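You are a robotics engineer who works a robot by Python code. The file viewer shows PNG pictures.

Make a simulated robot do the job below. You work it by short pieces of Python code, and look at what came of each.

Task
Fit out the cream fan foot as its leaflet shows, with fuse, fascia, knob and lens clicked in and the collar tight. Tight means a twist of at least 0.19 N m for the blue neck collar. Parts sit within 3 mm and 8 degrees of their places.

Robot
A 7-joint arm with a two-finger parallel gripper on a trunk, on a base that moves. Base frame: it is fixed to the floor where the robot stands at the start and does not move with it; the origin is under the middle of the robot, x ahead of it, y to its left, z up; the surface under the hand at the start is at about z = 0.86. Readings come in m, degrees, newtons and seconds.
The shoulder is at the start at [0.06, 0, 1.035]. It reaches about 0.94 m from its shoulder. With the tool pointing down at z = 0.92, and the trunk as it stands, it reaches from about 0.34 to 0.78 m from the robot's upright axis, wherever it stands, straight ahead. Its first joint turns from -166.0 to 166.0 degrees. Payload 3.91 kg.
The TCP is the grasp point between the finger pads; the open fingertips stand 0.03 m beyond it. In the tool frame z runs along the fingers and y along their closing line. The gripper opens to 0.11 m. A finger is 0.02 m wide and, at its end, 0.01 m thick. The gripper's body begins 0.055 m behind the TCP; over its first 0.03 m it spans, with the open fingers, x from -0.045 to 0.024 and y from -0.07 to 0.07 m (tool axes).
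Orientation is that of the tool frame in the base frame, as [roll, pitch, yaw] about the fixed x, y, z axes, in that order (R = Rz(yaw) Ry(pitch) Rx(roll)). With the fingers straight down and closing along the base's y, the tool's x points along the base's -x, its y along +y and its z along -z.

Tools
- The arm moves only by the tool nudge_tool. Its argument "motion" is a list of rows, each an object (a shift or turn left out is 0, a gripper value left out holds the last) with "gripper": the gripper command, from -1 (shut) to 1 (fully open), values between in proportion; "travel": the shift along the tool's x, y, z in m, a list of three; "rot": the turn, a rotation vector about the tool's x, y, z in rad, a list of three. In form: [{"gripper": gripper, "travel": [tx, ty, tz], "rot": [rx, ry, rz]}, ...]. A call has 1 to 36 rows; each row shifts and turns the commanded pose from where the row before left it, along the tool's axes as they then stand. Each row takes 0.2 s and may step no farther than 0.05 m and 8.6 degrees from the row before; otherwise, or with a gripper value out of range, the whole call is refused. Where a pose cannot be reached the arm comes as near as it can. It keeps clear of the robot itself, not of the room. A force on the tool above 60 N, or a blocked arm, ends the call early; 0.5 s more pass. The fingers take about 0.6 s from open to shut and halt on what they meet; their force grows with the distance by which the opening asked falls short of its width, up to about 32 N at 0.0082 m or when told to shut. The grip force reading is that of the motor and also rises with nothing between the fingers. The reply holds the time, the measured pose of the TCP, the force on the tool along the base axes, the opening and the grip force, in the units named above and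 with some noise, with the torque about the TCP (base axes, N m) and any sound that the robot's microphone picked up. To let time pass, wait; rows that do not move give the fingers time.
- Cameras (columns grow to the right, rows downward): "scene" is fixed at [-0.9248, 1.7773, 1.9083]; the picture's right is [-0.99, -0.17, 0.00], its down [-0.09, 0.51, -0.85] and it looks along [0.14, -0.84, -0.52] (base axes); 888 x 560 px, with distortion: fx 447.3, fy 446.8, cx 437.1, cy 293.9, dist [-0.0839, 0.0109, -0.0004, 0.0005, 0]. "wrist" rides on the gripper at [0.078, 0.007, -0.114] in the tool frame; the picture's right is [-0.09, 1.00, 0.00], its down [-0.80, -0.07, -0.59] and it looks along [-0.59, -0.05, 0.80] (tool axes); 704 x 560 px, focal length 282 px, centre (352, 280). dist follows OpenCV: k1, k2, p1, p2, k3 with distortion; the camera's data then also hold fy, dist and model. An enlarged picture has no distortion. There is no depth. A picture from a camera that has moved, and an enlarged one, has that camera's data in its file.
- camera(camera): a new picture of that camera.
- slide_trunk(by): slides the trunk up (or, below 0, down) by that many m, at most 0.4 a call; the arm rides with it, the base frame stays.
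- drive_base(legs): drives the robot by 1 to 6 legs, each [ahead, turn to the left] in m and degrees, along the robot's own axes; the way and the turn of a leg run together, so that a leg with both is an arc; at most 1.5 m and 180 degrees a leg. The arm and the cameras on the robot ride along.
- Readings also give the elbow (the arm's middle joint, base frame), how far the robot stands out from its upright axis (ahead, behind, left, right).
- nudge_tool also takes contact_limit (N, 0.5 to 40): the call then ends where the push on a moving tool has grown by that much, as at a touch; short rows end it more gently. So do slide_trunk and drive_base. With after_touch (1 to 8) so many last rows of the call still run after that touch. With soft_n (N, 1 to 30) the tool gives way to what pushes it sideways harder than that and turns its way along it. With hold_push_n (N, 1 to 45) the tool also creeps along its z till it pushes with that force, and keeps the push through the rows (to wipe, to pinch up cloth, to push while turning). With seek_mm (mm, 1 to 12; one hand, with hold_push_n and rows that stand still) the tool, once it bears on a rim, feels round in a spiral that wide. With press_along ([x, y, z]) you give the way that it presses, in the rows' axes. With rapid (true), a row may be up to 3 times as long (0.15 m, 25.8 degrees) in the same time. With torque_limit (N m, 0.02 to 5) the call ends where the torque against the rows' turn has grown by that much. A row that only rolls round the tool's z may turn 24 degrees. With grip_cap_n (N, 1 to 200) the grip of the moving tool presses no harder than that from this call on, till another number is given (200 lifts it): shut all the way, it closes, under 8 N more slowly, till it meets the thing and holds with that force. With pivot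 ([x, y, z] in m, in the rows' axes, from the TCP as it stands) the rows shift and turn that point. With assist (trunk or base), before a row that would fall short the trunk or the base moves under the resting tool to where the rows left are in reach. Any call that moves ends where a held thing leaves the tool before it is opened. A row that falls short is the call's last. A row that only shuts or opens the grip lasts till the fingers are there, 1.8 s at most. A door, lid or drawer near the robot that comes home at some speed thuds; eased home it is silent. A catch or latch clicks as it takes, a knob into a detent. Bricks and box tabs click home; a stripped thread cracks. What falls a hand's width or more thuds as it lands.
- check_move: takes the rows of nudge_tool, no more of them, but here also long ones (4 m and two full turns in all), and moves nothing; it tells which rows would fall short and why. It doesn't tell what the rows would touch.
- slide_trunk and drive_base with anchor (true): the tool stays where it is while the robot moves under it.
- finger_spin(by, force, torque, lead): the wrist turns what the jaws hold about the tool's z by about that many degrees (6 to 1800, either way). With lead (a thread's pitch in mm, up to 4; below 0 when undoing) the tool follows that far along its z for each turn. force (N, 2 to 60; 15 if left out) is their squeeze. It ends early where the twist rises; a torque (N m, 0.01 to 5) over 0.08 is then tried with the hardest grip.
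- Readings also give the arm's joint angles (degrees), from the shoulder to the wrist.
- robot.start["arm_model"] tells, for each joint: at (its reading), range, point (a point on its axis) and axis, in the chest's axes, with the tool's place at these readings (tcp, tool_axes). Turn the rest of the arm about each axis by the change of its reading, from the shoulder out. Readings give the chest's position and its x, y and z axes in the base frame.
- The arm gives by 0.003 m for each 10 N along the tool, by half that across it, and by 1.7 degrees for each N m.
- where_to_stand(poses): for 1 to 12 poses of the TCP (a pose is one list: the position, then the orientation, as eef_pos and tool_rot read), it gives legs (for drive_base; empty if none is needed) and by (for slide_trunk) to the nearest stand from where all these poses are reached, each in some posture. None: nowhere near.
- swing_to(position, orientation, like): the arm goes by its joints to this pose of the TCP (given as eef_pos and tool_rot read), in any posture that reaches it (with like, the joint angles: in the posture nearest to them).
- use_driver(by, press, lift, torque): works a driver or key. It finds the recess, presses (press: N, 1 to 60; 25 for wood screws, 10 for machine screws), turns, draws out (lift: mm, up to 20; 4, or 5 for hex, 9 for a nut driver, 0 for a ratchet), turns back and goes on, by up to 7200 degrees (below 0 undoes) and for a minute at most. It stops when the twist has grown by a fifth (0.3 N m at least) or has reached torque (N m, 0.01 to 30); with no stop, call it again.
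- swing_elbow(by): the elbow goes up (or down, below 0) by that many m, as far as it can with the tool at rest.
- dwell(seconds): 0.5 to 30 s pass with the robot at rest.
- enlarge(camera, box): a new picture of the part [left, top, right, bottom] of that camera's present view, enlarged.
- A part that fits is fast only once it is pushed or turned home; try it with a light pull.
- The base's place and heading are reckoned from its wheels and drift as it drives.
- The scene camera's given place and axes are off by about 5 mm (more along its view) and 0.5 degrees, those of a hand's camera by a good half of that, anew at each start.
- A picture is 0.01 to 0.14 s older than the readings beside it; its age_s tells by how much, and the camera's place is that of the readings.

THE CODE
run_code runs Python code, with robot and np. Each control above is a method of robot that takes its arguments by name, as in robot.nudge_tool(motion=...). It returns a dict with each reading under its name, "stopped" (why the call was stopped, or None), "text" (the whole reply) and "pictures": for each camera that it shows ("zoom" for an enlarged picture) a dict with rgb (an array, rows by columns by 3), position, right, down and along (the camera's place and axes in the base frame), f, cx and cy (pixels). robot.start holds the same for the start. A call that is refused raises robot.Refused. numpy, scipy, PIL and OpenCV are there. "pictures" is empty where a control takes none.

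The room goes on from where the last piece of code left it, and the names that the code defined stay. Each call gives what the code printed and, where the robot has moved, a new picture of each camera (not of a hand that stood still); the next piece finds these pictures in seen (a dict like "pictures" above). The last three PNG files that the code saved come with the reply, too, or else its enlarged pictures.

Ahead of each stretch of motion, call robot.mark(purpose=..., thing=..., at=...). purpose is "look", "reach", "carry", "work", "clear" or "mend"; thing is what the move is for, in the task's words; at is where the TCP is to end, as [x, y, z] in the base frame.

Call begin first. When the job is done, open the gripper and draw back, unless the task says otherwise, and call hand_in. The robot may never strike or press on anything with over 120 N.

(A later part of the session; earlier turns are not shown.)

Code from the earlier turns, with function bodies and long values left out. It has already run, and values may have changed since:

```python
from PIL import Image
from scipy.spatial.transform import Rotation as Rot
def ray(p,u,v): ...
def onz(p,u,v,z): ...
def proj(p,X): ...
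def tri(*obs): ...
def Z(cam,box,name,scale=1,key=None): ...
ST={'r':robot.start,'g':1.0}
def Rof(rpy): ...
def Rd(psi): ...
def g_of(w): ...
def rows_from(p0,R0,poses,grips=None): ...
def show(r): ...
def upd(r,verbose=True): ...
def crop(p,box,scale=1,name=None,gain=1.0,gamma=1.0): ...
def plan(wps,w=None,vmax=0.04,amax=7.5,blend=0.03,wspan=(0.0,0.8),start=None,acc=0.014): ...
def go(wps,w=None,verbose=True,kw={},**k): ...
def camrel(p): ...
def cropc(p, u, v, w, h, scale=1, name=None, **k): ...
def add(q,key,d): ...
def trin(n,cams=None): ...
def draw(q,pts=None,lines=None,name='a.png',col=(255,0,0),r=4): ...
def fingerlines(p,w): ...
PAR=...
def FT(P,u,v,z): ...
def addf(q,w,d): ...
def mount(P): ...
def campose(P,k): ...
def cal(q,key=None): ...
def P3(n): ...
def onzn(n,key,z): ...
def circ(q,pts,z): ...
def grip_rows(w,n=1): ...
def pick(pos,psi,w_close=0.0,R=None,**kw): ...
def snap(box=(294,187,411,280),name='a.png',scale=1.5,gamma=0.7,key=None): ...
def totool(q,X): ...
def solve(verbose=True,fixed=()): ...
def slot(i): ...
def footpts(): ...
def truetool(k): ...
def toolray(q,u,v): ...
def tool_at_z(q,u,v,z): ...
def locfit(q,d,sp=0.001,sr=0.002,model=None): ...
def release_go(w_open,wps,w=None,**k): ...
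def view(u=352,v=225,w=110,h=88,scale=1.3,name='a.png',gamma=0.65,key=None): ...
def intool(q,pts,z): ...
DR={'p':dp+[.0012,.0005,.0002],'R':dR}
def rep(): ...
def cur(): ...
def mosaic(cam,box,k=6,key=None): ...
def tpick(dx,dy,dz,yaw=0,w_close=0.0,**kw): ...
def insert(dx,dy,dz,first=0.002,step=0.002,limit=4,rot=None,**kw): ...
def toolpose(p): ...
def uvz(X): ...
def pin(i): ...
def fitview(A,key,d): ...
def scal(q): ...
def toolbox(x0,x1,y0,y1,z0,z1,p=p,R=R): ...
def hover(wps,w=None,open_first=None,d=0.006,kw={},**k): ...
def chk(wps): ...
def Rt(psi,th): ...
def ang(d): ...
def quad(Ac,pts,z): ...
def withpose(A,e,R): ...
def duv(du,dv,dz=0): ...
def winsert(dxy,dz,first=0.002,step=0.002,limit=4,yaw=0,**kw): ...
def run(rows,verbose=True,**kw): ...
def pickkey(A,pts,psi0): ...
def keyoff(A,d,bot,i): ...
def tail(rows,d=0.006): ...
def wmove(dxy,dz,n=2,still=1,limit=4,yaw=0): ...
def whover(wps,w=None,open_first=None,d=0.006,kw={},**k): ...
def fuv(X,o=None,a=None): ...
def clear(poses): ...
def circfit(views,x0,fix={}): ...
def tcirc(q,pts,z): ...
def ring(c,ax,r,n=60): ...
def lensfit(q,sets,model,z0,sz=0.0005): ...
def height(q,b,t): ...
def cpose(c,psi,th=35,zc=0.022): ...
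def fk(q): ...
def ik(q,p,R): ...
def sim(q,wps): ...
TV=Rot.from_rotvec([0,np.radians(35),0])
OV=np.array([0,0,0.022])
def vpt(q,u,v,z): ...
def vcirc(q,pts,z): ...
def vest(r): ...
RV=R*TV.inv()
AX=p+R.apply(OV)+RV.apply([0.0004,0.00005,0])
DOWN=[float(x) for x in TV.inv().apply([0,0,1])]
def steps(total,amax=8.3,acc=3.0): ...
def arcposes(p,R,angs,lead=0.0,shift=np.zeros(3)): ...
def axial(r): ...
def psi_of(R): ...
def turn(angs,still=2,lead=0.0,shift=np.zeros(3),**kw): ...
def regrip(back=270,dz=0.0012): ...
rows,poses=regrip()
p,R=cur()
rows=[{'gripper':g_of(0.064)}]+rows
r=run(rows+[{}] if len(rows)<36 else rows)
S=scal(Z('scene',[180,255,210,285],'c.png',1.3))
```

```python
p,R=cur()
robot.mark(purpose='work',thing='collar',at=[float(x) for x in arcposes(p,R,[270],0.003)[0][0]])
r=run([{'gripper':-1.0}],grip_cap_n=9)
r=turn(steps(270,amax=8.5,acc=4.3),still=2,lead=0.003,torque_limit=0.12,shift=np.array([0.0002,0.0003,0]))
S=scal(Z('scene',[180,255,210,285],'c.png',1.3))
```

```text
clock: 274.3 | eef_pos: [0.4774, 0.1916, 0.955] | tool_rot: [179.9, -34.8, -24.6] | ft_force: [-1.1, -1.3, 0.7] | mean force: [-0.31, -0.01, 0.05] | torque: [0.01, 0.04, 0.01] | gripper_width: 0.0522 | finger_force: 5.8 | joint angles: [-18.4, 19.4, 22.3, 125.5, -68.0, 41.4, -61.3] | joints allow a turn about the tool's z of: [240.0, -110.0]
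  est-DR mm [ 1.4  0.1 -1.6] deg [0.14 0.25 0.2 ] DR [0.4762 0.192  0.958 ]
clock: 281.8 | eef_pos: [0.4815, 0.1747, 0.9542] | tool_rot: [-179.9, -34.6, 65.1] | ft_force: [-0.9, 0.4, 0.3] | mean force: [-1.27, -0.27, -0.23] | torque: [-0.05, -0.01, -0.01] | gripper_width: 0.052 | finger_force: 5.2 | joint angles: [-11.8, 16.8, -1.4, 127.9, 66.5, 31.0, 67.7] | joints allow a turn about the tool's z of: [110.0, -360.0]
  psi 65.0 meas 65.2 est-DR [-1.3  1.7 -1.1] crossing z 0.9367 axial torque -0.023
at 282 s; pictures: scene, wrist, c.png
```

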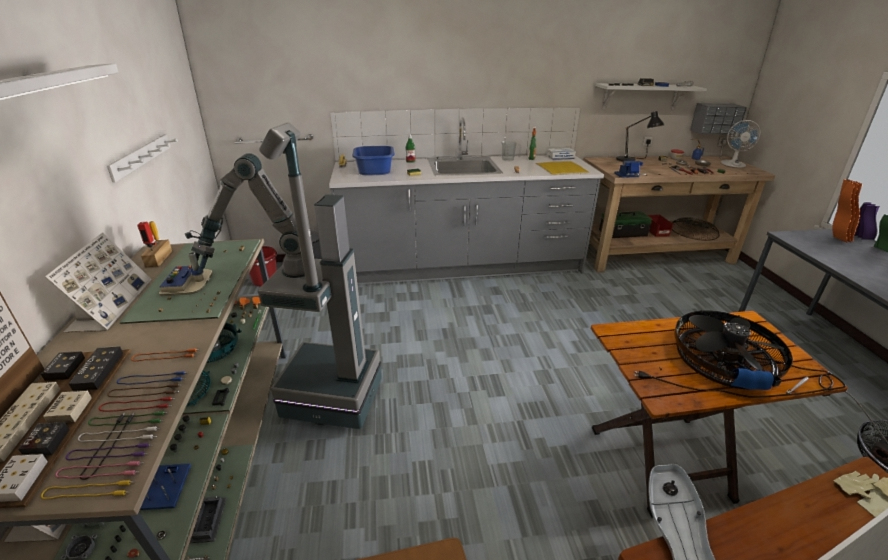

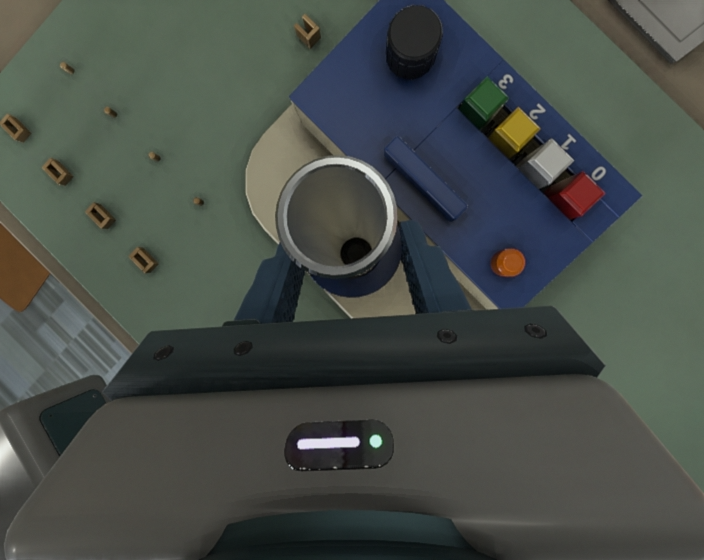

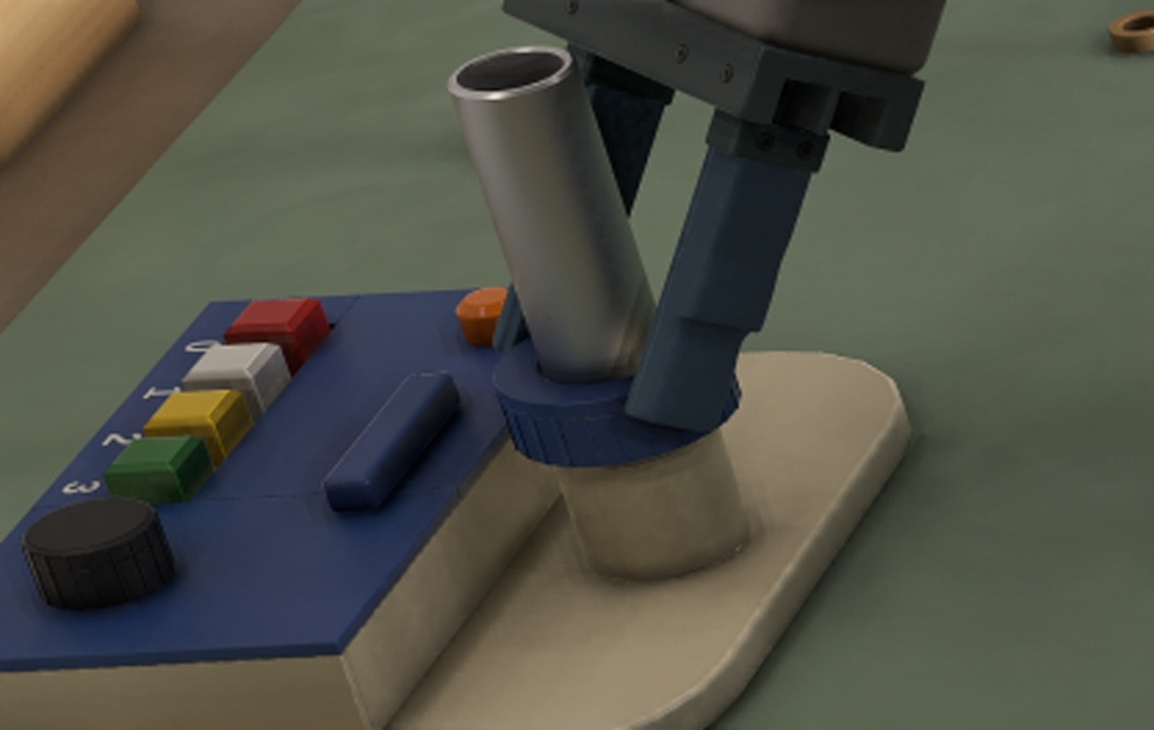

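```python
def stroke():
    rows,poses=regrip(dz=0.0)
    robot.mark(purpose='work',thing='collar',at=[float(x) for x in poses[-1][0]])
    rows=[{'gripper':g_of(0.064)}]+rows[1:]+[{},{'gripper':-1.0}]; assert len(rows)<=36
    r=run(rows)
    p,R=cur()
    robot.mark(purpose='work',thing='collar',at=[float(x) for x in arcposes(p,R,[270],0.0027)[0][0]])
    return turn(steps(270,amax=8.5,acc=4.3),still=2,lead=0.0027,torque_limit=0.12,shift=np.array([0.0002,0.0003,0]))
r=stroke()
S=scal(Z('scene',[180,255,210,285],'c.png',1.3))
```

```text
clock: 290.4 | eef_pos: [0.4759, 0.1917, 0.9538] | tool_rot: [179.9, -35.0, -24.7] | ft_force: [-0.2, 2.1, 0.2] | mean force: [0.21, 0.33, -0.09] | torque: [0.03, -0.01, -0.01] | gripper_width: 0.052 | finger_force: 8.6 | joint angles: [-18.8, 19.5, 22.0, 125.6, -68.3, 41.5, -60.8] | joints allow a turn about the tool's z of: [240.0, -110.0]
  est-DR mm [-0.4  0.9 -0.7] deg [0.02 0.13 0.12] DR [0.4762 0.192  0.9558]
clock: 297.5 | eef_pos: [0.4811, 0.1748, 0.9539] | tool_rot: [-179.8, -35.0, 64.8] | ft_force: [-0.9, -0.8, -0.5] | mean force: [0.3, -0.94, -0.19] | torque: [-0.05, 0.1, 0.0] | gripper_width: 0.052 | finger_force: 9.0 | joint angles: [-11.6, 16.9, -1.4, 128.2, 67.6, 30.9, 66.8] | joints allow a turn about the tool's z of: [110.0, -360.0]
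  psi 65.0 meas 64.9 est-DR [-0.6  1.1  0.8] crossing z 0.9365 axial torque 0.008
at 298 s; pictures: scene, wrist, c.png
```

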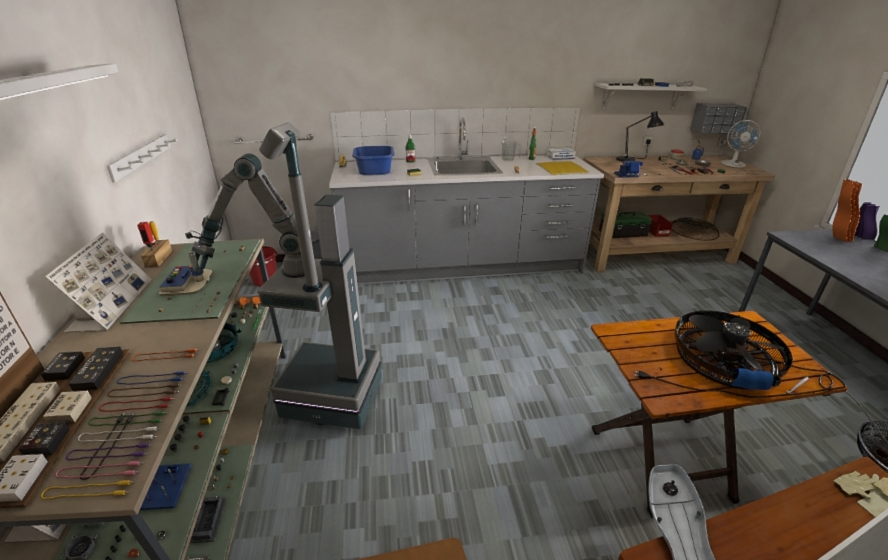

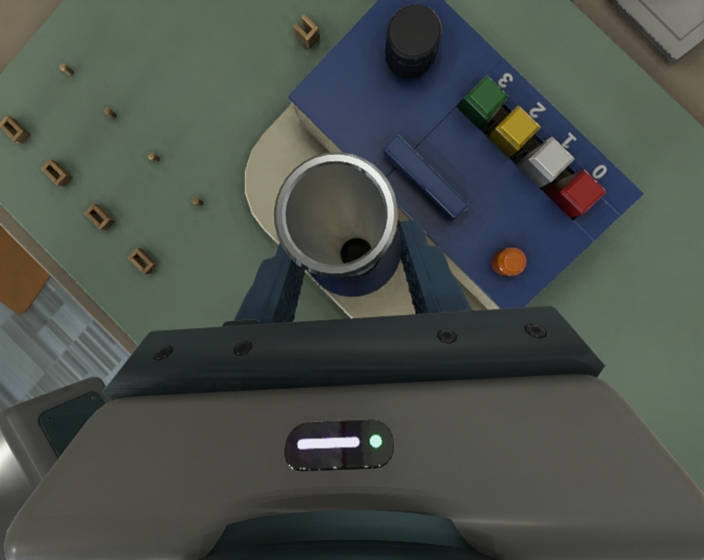

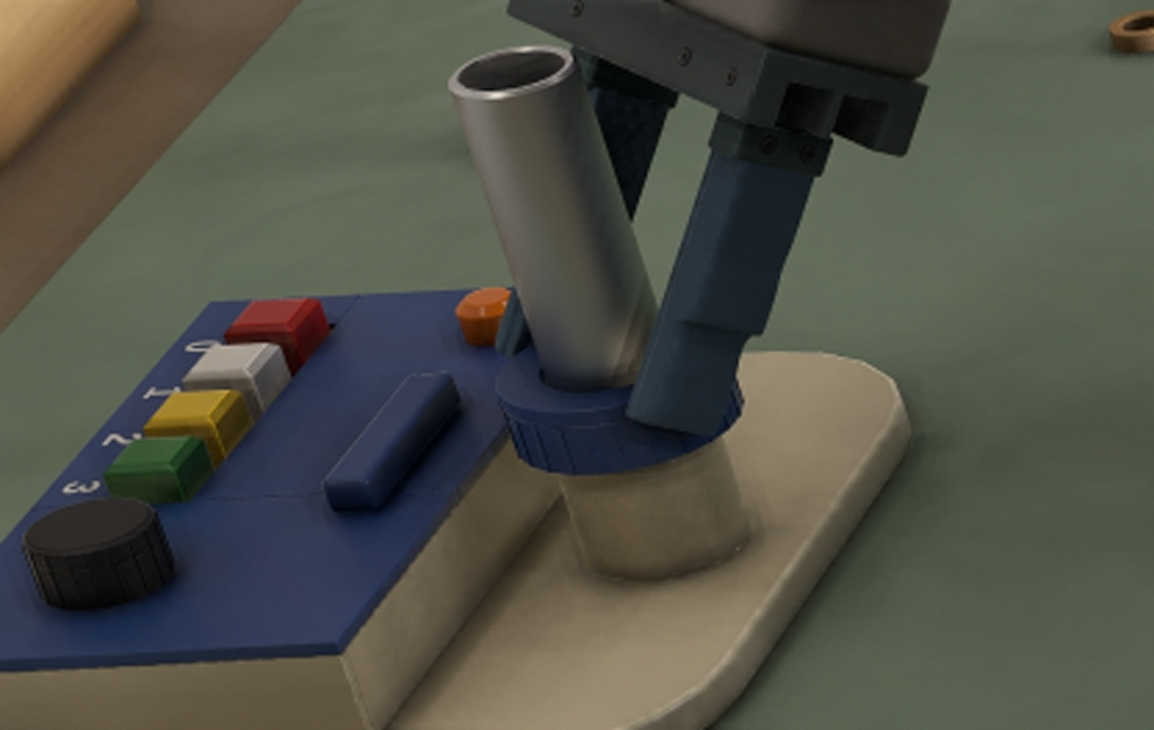

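```python
def stroke(dz=0.0,**kw):
    rows,poses=regrip(dz=0.0)
    p,R=cur(); n=len(poses)-1
    poses=[(q+[0,0,dz*i/n],Q) for i,(q,Q) in enumerate(poses)]; rows=rows_from(p,R,poses)
    robot.mark(purpose='work',thing='collar',at=[float(x) for x in poses[-1][0]])
    rows=[{'gripper':g_of(0.064)}]+rows[1:]+[{},{'gripper':-1.0}]; assert len(rows)<=36
    r=run(rows)
    p,R=cur()
    robot.mark(purpose='work',thing='collar',at=[float(x) for x in arcposes(p,R,[270],0.003)[0][0]])
    return turn(steps(270,amax=8.5,acc=4.3),still=2,lead=0.003,torque_limit=0.12,shift=np.array([0.0002,0.0003,0]))
r=stroke(-0.001)
S=scal(Z('scene',[180,255,210,285],'c.png',1.3))
```

```text
clock: 306.7 | eef_pos: [0.475, 0.1913, 0.9528] | tool_rot: [179.7, -34.7, -24.9] | ft_force: [-0.5, -0.8, 0.1] | mean force: [0.0, -0.32, 0.09] | torque: [-0.01, -0.02, 0.02] | gripper_width: 0.052 | finger_force: 9.0 | joint angles: [-19.1, 19.7, 21.7, 125.5, -68.0, 41.6, -60.8] | joints allow a turn about the tool's z of: [240.0, -110.0]
  est-DR mm [-0.9  0.5  1.3] deg [ 0.02  0.35 -0.03] DR [0.4762 0.192  0.9527]
clock: 313.7 | eef_pos: [0.4835, 0.1751, 0.9509] | tool_rot: [-179.6, -35.0, 74.7] | ft_force: [0.4, 0.1, -0.5] | torque: [0.03, 0.17, -0.02] | gripper_width: 0.0523 | finger_force: 9.4 | joint angles: [-9.0, 19.6, -0.3, 124.4, 60.6, 37.3, 63.7] | joints allow a turn about the tool's z of: [110.0, -350.0] | stopped in row 33: the torque grew by the amount asked; the commanded pose is now the measured one
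  stopped after 259.93026531473595
  psi 75.1 meas 75.1 est-DR [-1.   2.1  1.4] crossing z 0.934 axial torque -0.015
at 314 s; pictures: scene, wrist, c.png
```

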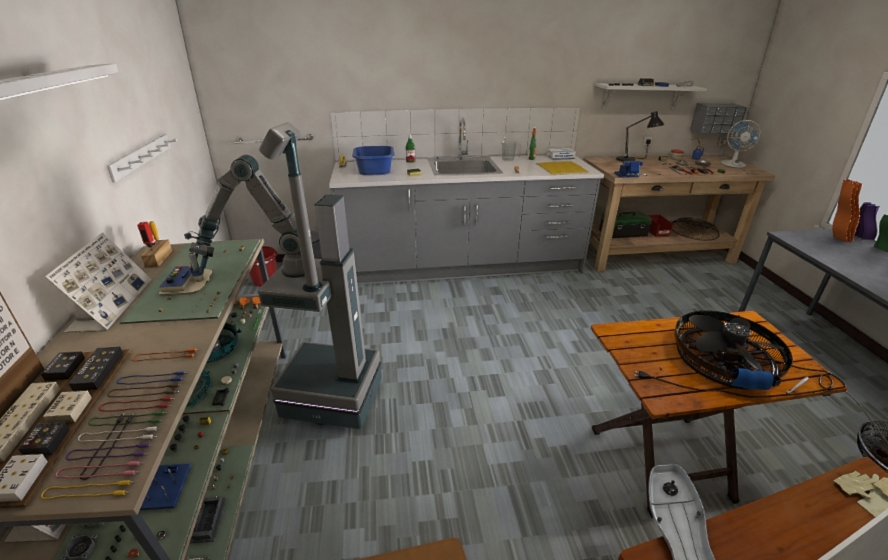

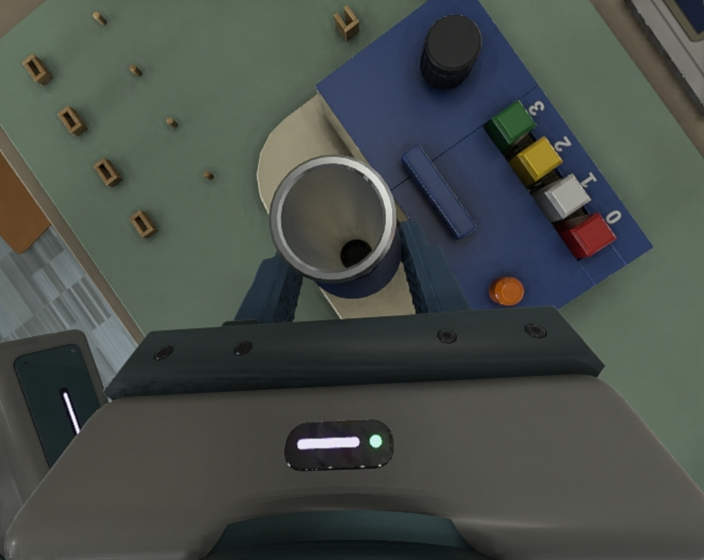

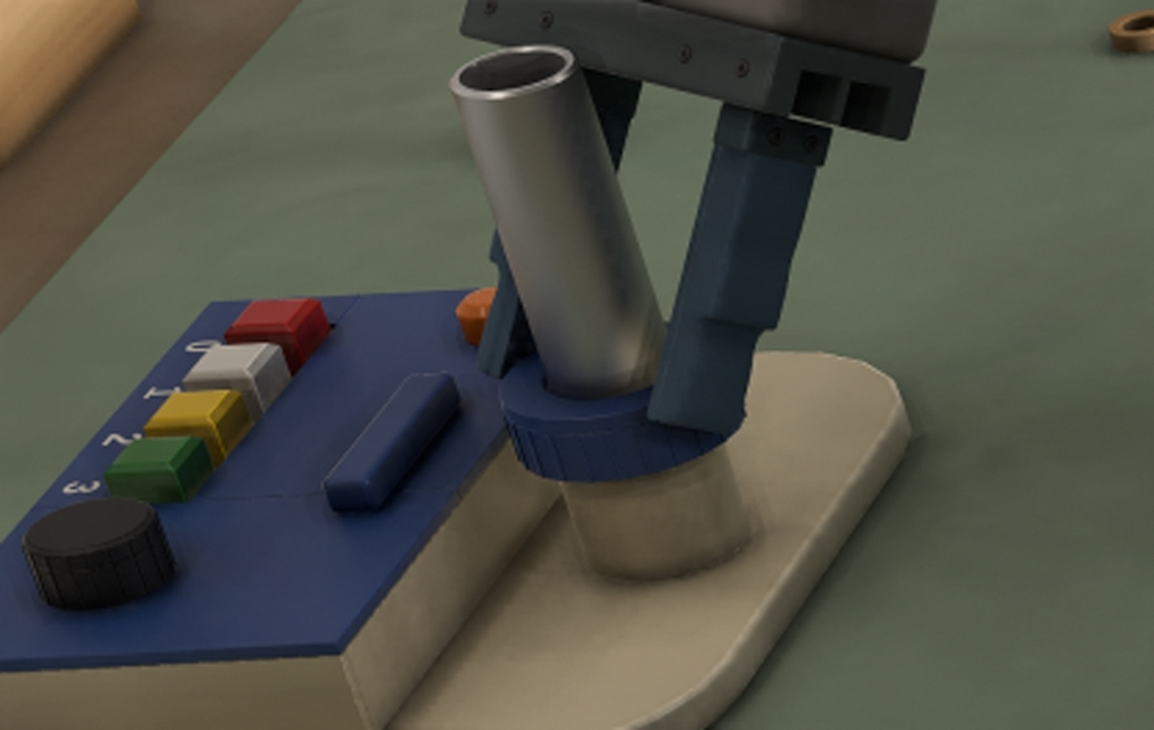

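```python
p,R=cur()
robot.mark(purpose='work',thing='collar',at=[float(x) for x in arcposes(p,R,[10])[0][0]])
r=turn(np.arange(1,5)*0.5,still=4,lead=0.003,torque_limit=0.30,grip_cap_n=12)
print(r['text'][:330])
```

```text
clock: 316.0 | eef_pos: [0.483, 0.1747, 0.9507] | tool_rot: [180.0, -35.2, 73.5] | ft_force: [-0.9, 2.1, 2.0] | mean force: [-0.04, 2.57, 2.95] | torque: [0.14, 0.01, 0.0] | gripper_width: 0.0518 | finger_force: 9.6 | joint angles: [-8.9, 19.2, 0.0, 125.3, 62.3, 36.1, 63.2] | joints allow a turn about the tool's z of: [110.0, -350.0]
  psi 73.1 meas 73.6 est-DR [-0.9  1.5  1.3] crossing z 0.9339 axial torque -0.01
clock: 316.0
eef_pos: [0.483, 0.1747, 0.9507]
tool_rot: [180.0, -35.2, 73.5]
ft_force: [-0.9, 2.1, 2.0]
mean force: [-0.04, 2.57, 2.95]
torque: [0.14, 0.01, 0.0]
gripper_width: 0.0518
finger_force: 9.6
joint angles: [-8.9, 19.2, 0.0, 125.3, 62.3, 36.1, 63.2]
elbow: [0.2166, 0.0254, 1.382]
joints allow a turn about the tool's z o
at 316 s; pictures: scene, wrist
```

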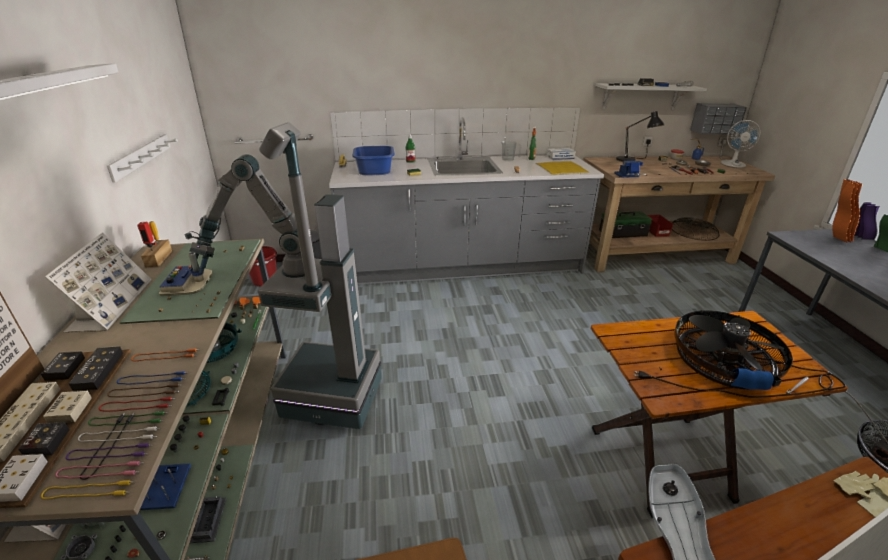

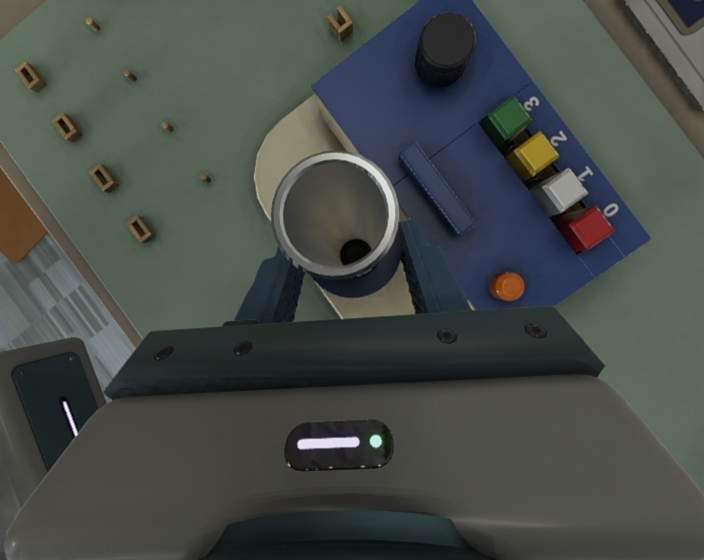

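```python
r=turn(np.arange(1,16)*1.5,still=0,lead=0.003,torque_limit=0.25)
print(r['text'][:330])
S=scal(Z('scene',[180,255,210,285],'c.png',1.3))
```

```text
clock: 316.9 | eef_pos: [0.4827, 0.1744, 0.9508] | tool_rot: [-180.0, -35.4, 72.3] | ft_force: [-1.1, 1.0, -0.2] | torque: [0.04, 0.01, -0.17] | gripper_width: 0.0518 | finger_force: 10.0 | joint angles: [-8.8, 18.9, 0.1, 125.8, 63.4, 35.5, 63.1] | joints allow a turn about the tool's z of: [110.0, -350.0] | stopped in row 3: the torque grew by the amount asked; the commanded pose is now the measured one
  stopped after 0.60702984253534
  psi 72.5 meas 72.5 est-DR [-1.5  1.4  1. ] crossing z 0.9335 axial torque -0.187
clock: 316.9
eef_pos: [0.4827, 0.1744, 0.9508]
tool_rot: [-180.0, -35.4, 72.3]
ft_force: [-1.1, 1.0, -0.2]
torque: [0.04, 0.01, -0.17]
gripper_width: 0.0518
finger_force: 10.0
joint angles: [-8.8, 18.9, 0.1, 125.8, 63.4, 35.5, 63.1]
elbow: [0.2151, 0.0254, 1.3811]
joints allow a turn about the tool's z of: [110.0, -350.0]
trunk
at 317 s; pictures: scene, wrist, c.png
```

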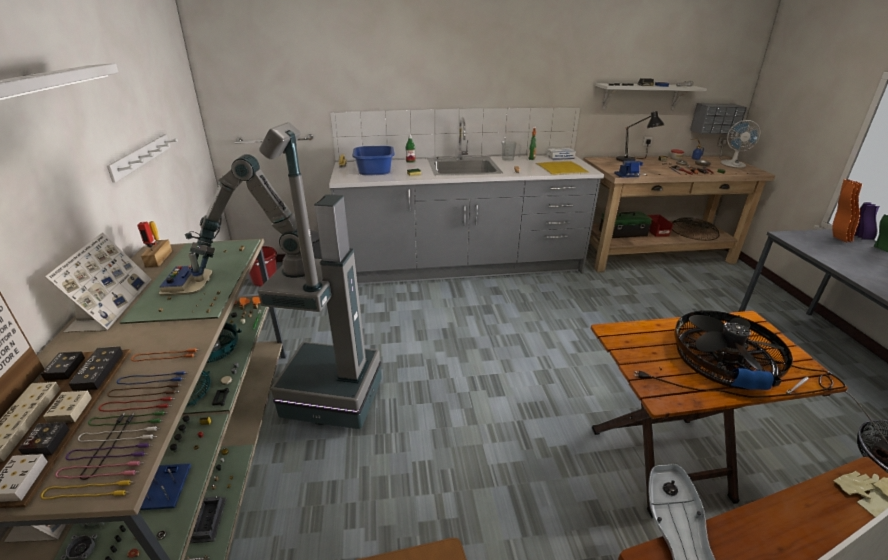

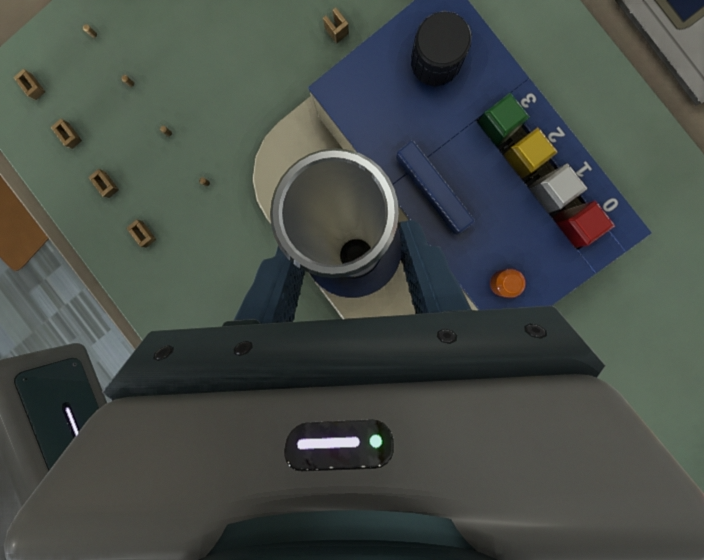

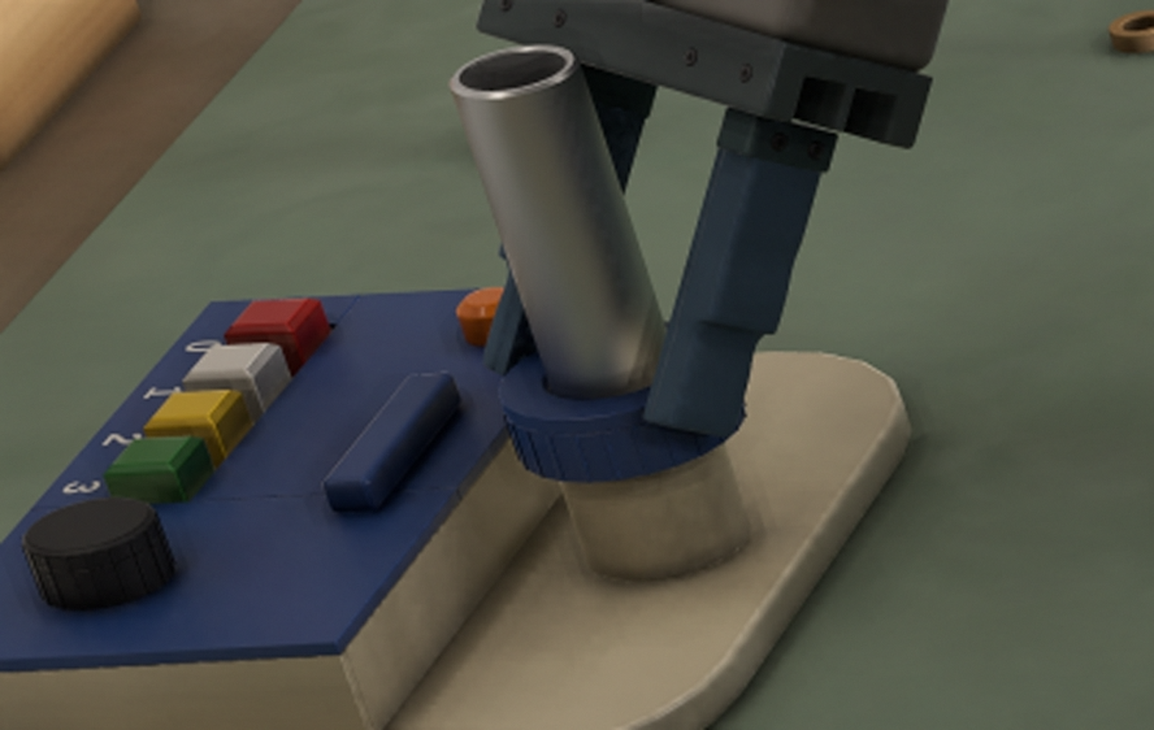

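```python
def twist():
    r=robot.dwell(seconds=0.5); return r
for i,a in enumerate([1.0,0.5,0.4,0.4,0.4]):
    p,R=cur(); poses=arcposes(p,R,[a/2,a]); poses+=[poses[-1]]*2
    r=robot.nudge_tool(motion=rows_from(p,R,poses)); upd(r,False); DR['p'],DR['R']=poses[-1]
    print(a,r['tool_rot'],r['torque'],r.get('mean force'),round(axial(r),3),r['finger_force'],r.get('heard'))
    if axial(r)>0.26 or 'heard' in r['text']: break
```

```text
1.0 [-179.9, -35.4, 72.3] [0.03, 0.01, 0.16] [0.01, 0.97, 0.76] 0.156 10.2 None
0.5 [-179.9, -35.4, 71.7] [-0.02, -0.01, 0.26] [0.61, -0.44, 0.03] 0.269 9.6 None
at 319 s; pictures: scene, wrist
```

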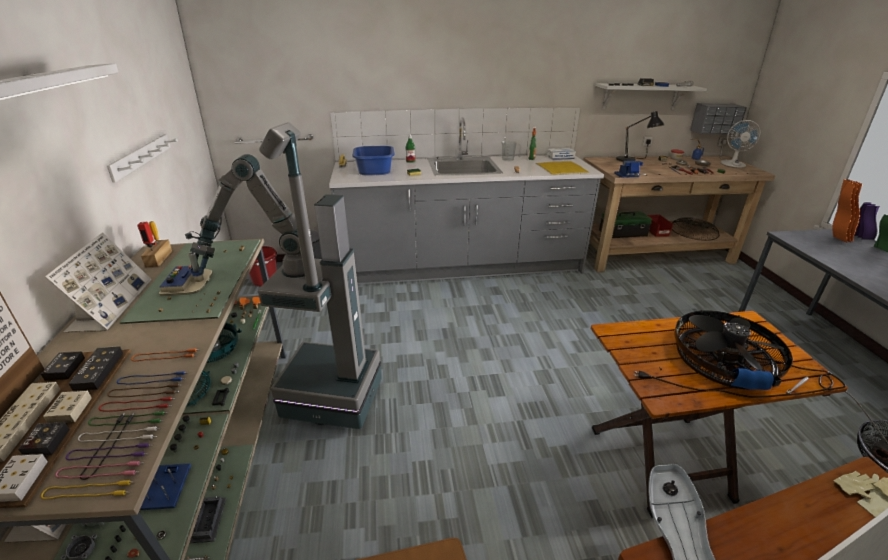

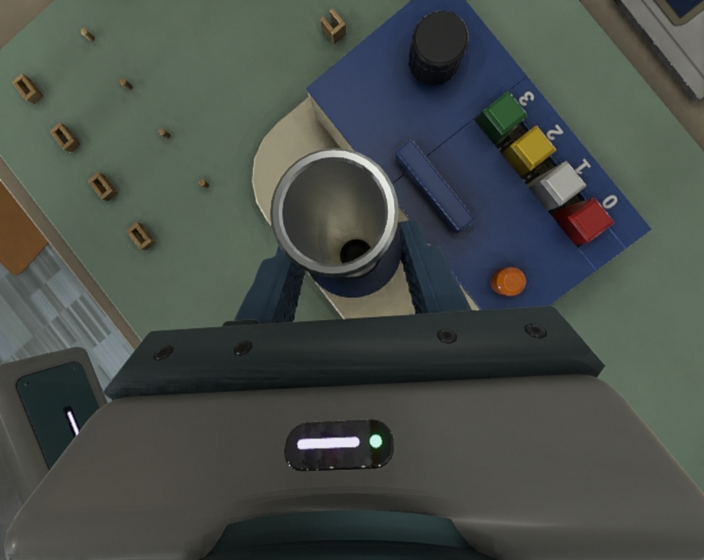

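```python
for i in range(3):
    r=robot.dwell(seconds=0.5); print(r['torque'],r['mean force'],round(axial(r),3),r['tool_rot'],'heard' in r['text'])
S=scal(Z('scene',[180,255,210,285],'c.png',1.3))
```

```text
[0.0, -0.01, 0.28] [0.84, -0.57, 0.28] 0.292 [-179.8, -35.4, 71.6] False
[0.02, -0.03, 0.27] [1.03, -0.14, 0.38] 0.283 [-179.8, -35.4, 71.6] False
[0.01, 0.0, 0.22] [0.67, -0.44, 0.41] 0.23 [-179.8, -35.4, 71.6] False
at 320 s; pictures: scene, wrist, c.png
```

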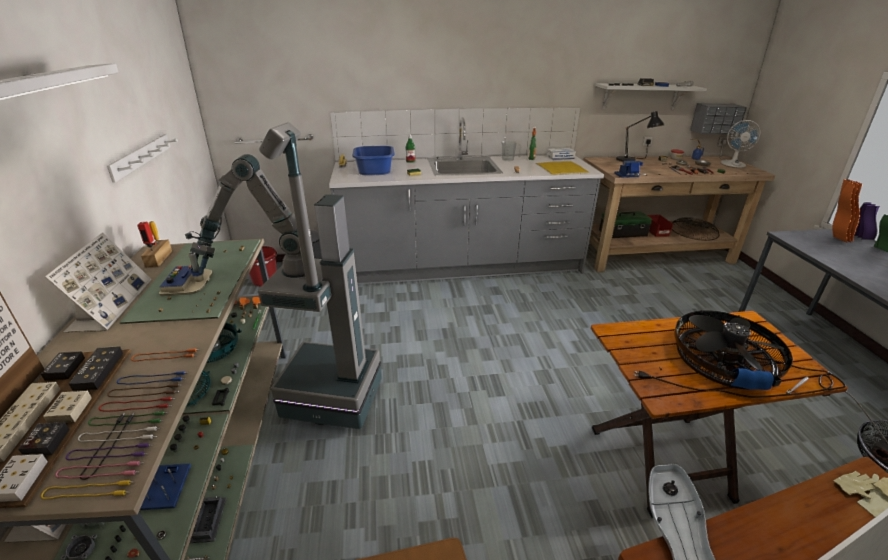

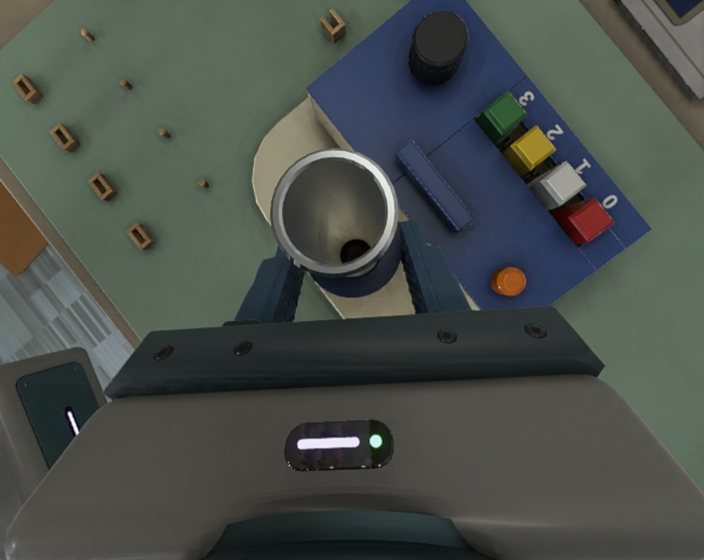

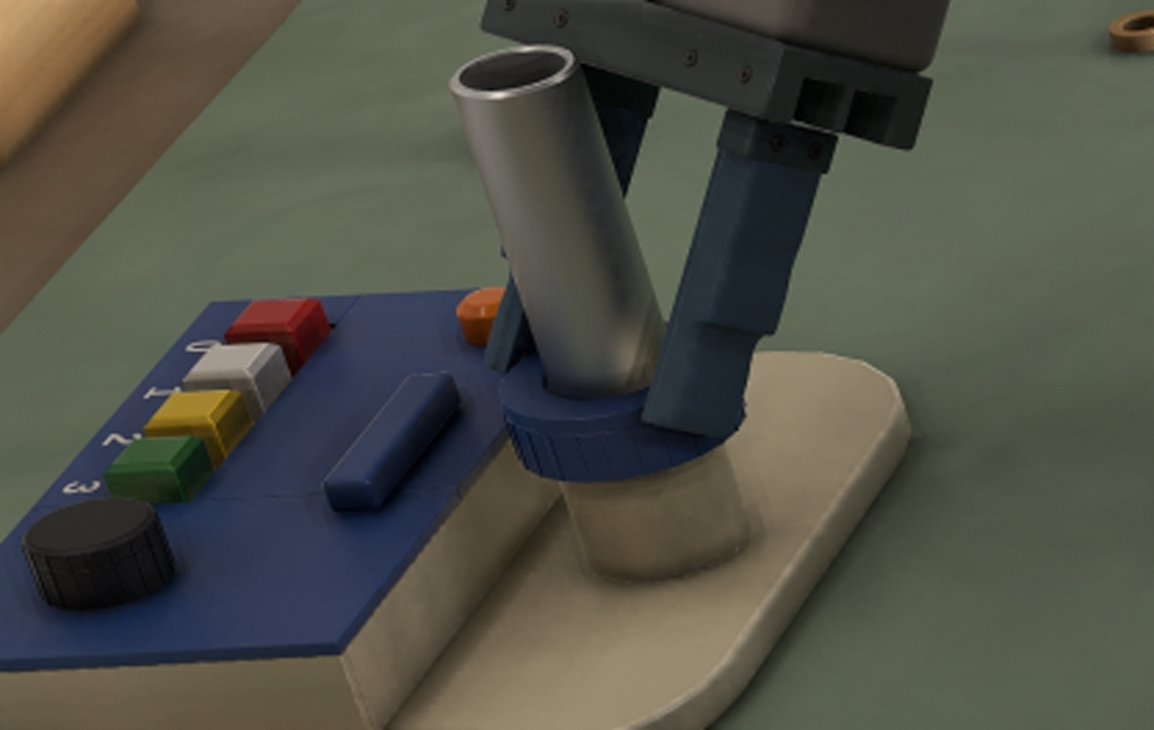

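```python
p,R=cur()
q=p+R.apply([0,0,-0.17])
chk([(q,R)])
robot.mark(purpose='clear',thing='collar',at=[float(x) for x in q])
ST['g']=g_of(0.066)
rows,_=plan([(q,R)],w=0.11,wspan=(0.45,1.0),vmax=0.03,acc=0.01)
r=run([{'gripper':g_of(0.066)}]+rows+[{}])
S=scal(Z('scene',[158,248,208,298],'c.png',1.4))
W=robot.camera(camera='wrist')['pictures']['wrist']; Image.fromarray(W['rgb']).resize((1408,1120),Image.LANCZOS).save('b.png')
```

```text
every row is in reach
clock: 322.9 | eef_pos: [0.4506, 0.083, 1.0891] | tool_rot: [-179.9, -35.4, 71.2] | ft_force: [0.0, 0.3, 0.0] | torque: [0.02, 0.03, 0.02] | gripper_width: 0.1098 | finger_force: 0.0 | joint angles: [-3.3, 0.3, -8.3, 122.5, 42.9, 56.2, 79.4] | joints allow a turn about the tool's z of: [90.0, -250.0]
  est-DR mm [-1.2  1.4  0.2] deg [0.55 0.   0.26] DR [0.4521 0.0822 1.0898]
at 323 s; pictures: scene, wrist, c.png, b.png
```

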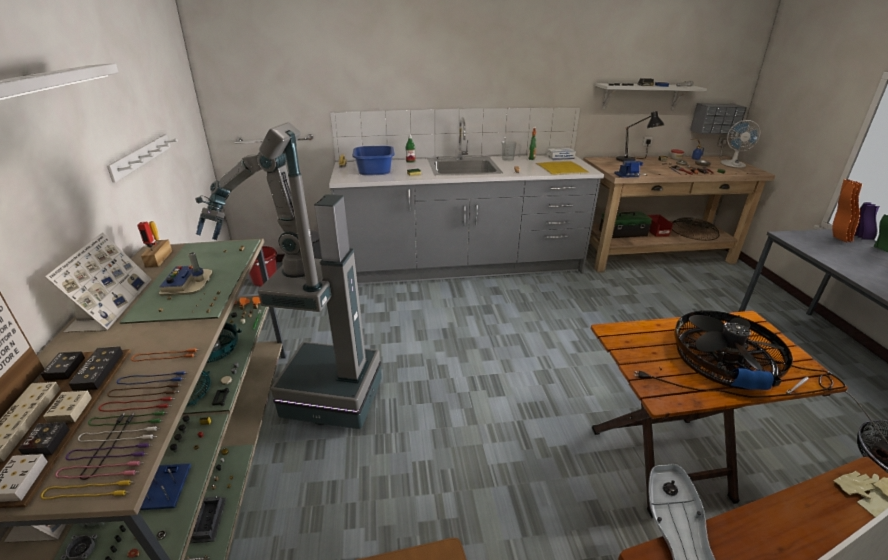

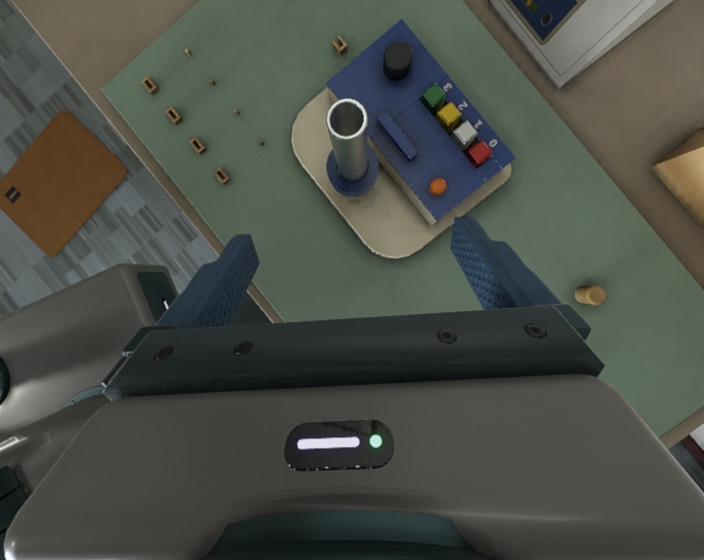

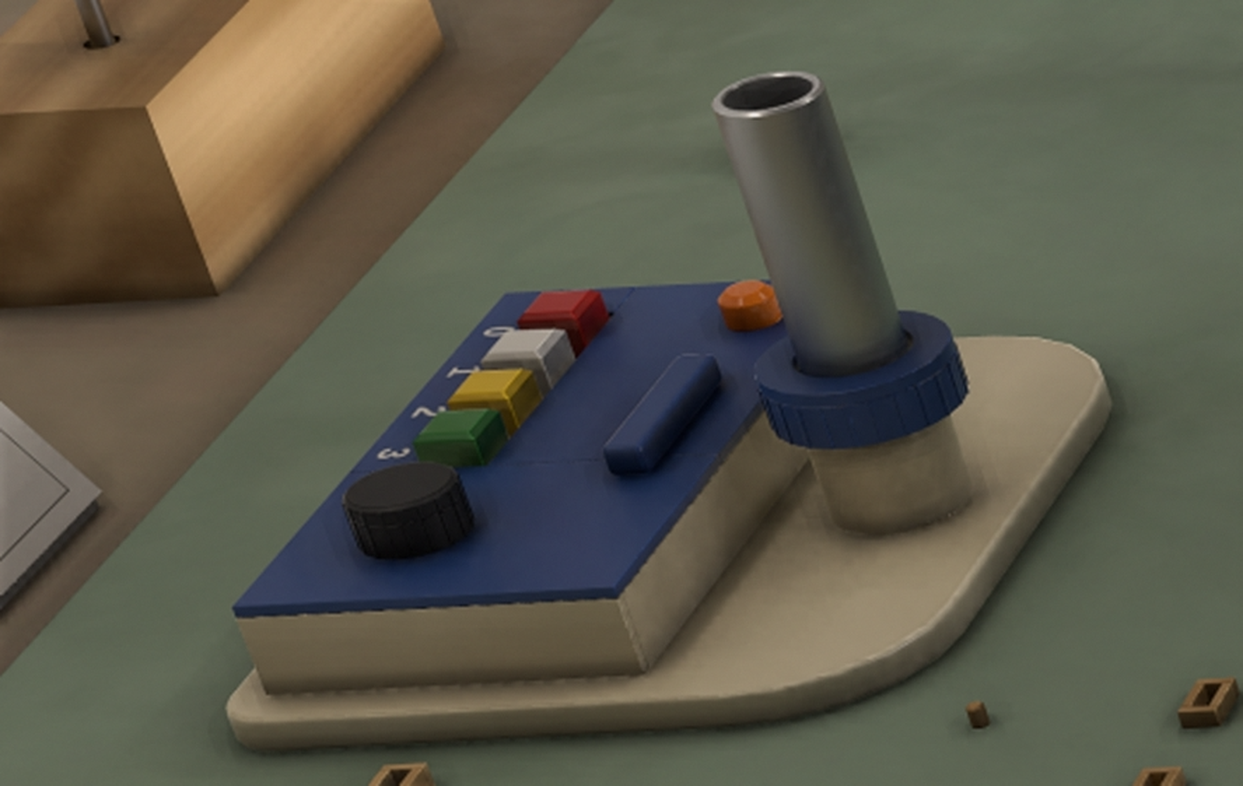

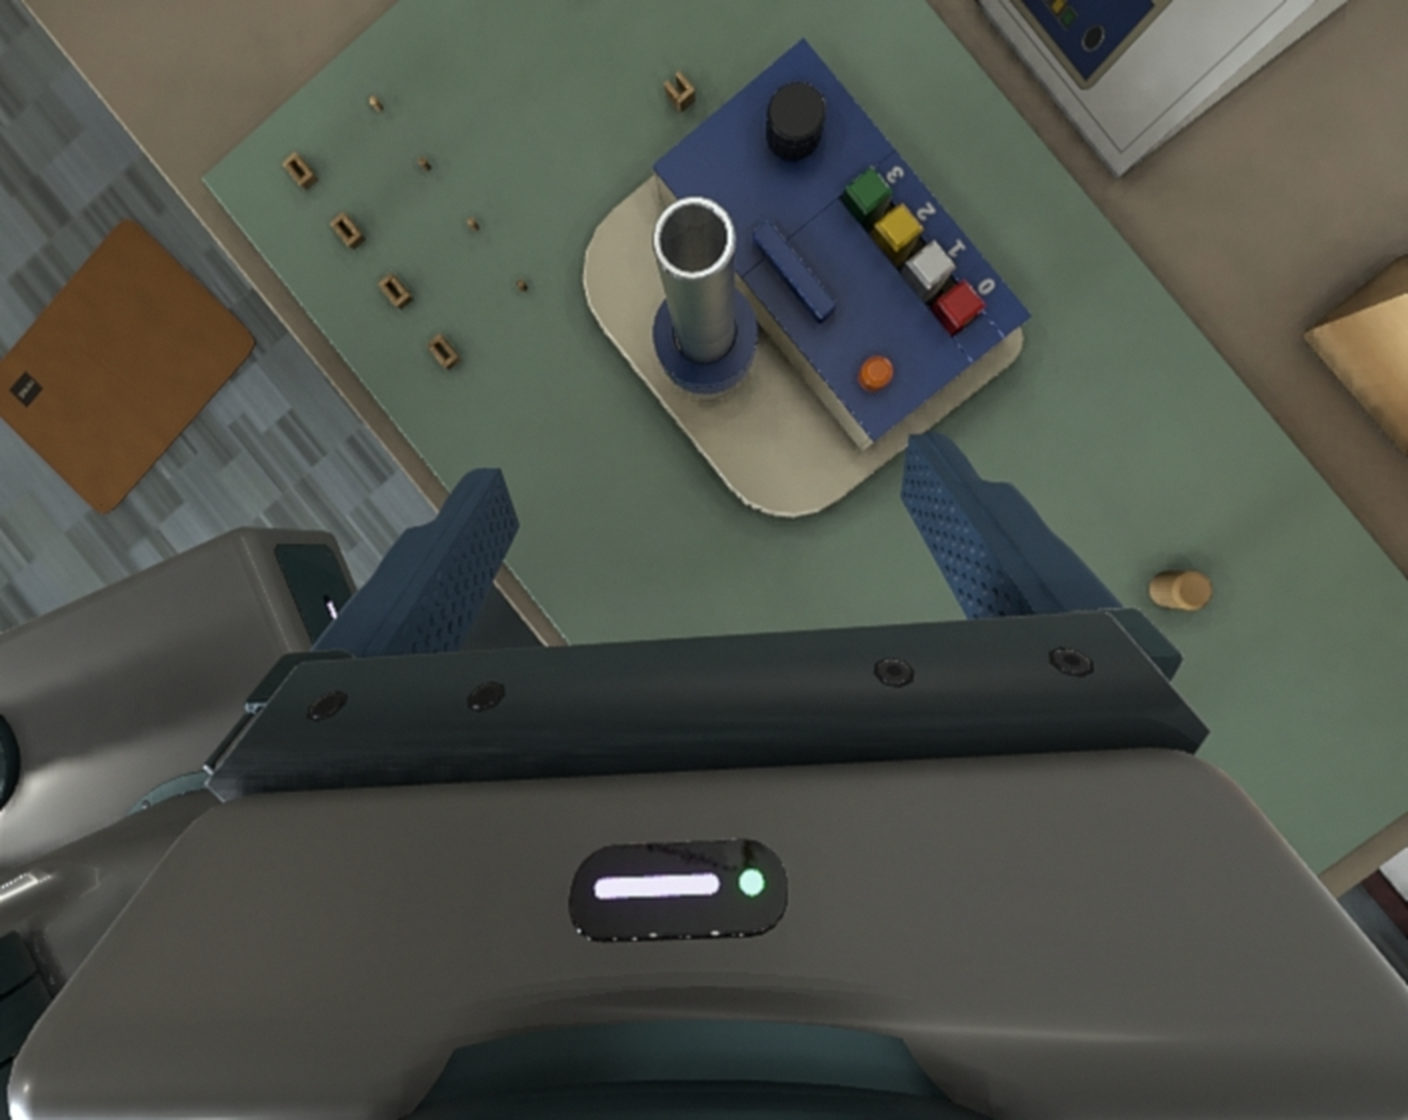

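```python
c=FT(PAR,0.0696,-0.1152,0)
draw(S,lines=[ring([c[0],c[1],1.0225],[0,0,1],0.0145),ring([c[0],c[1],0.9365],[0,0,1],0.0268),ring([c[0],c[1],0.9187],[0,0,1],0.027)],name='a.png',col=(255,255,0))
Z('scene',[110,220,275,330],'b.png',1.5);
A=view(410,125,240,220,0.75,'c.png',key='wfin')
```

```text
at 323 s; pictures: a.png, b.png, c.png
```

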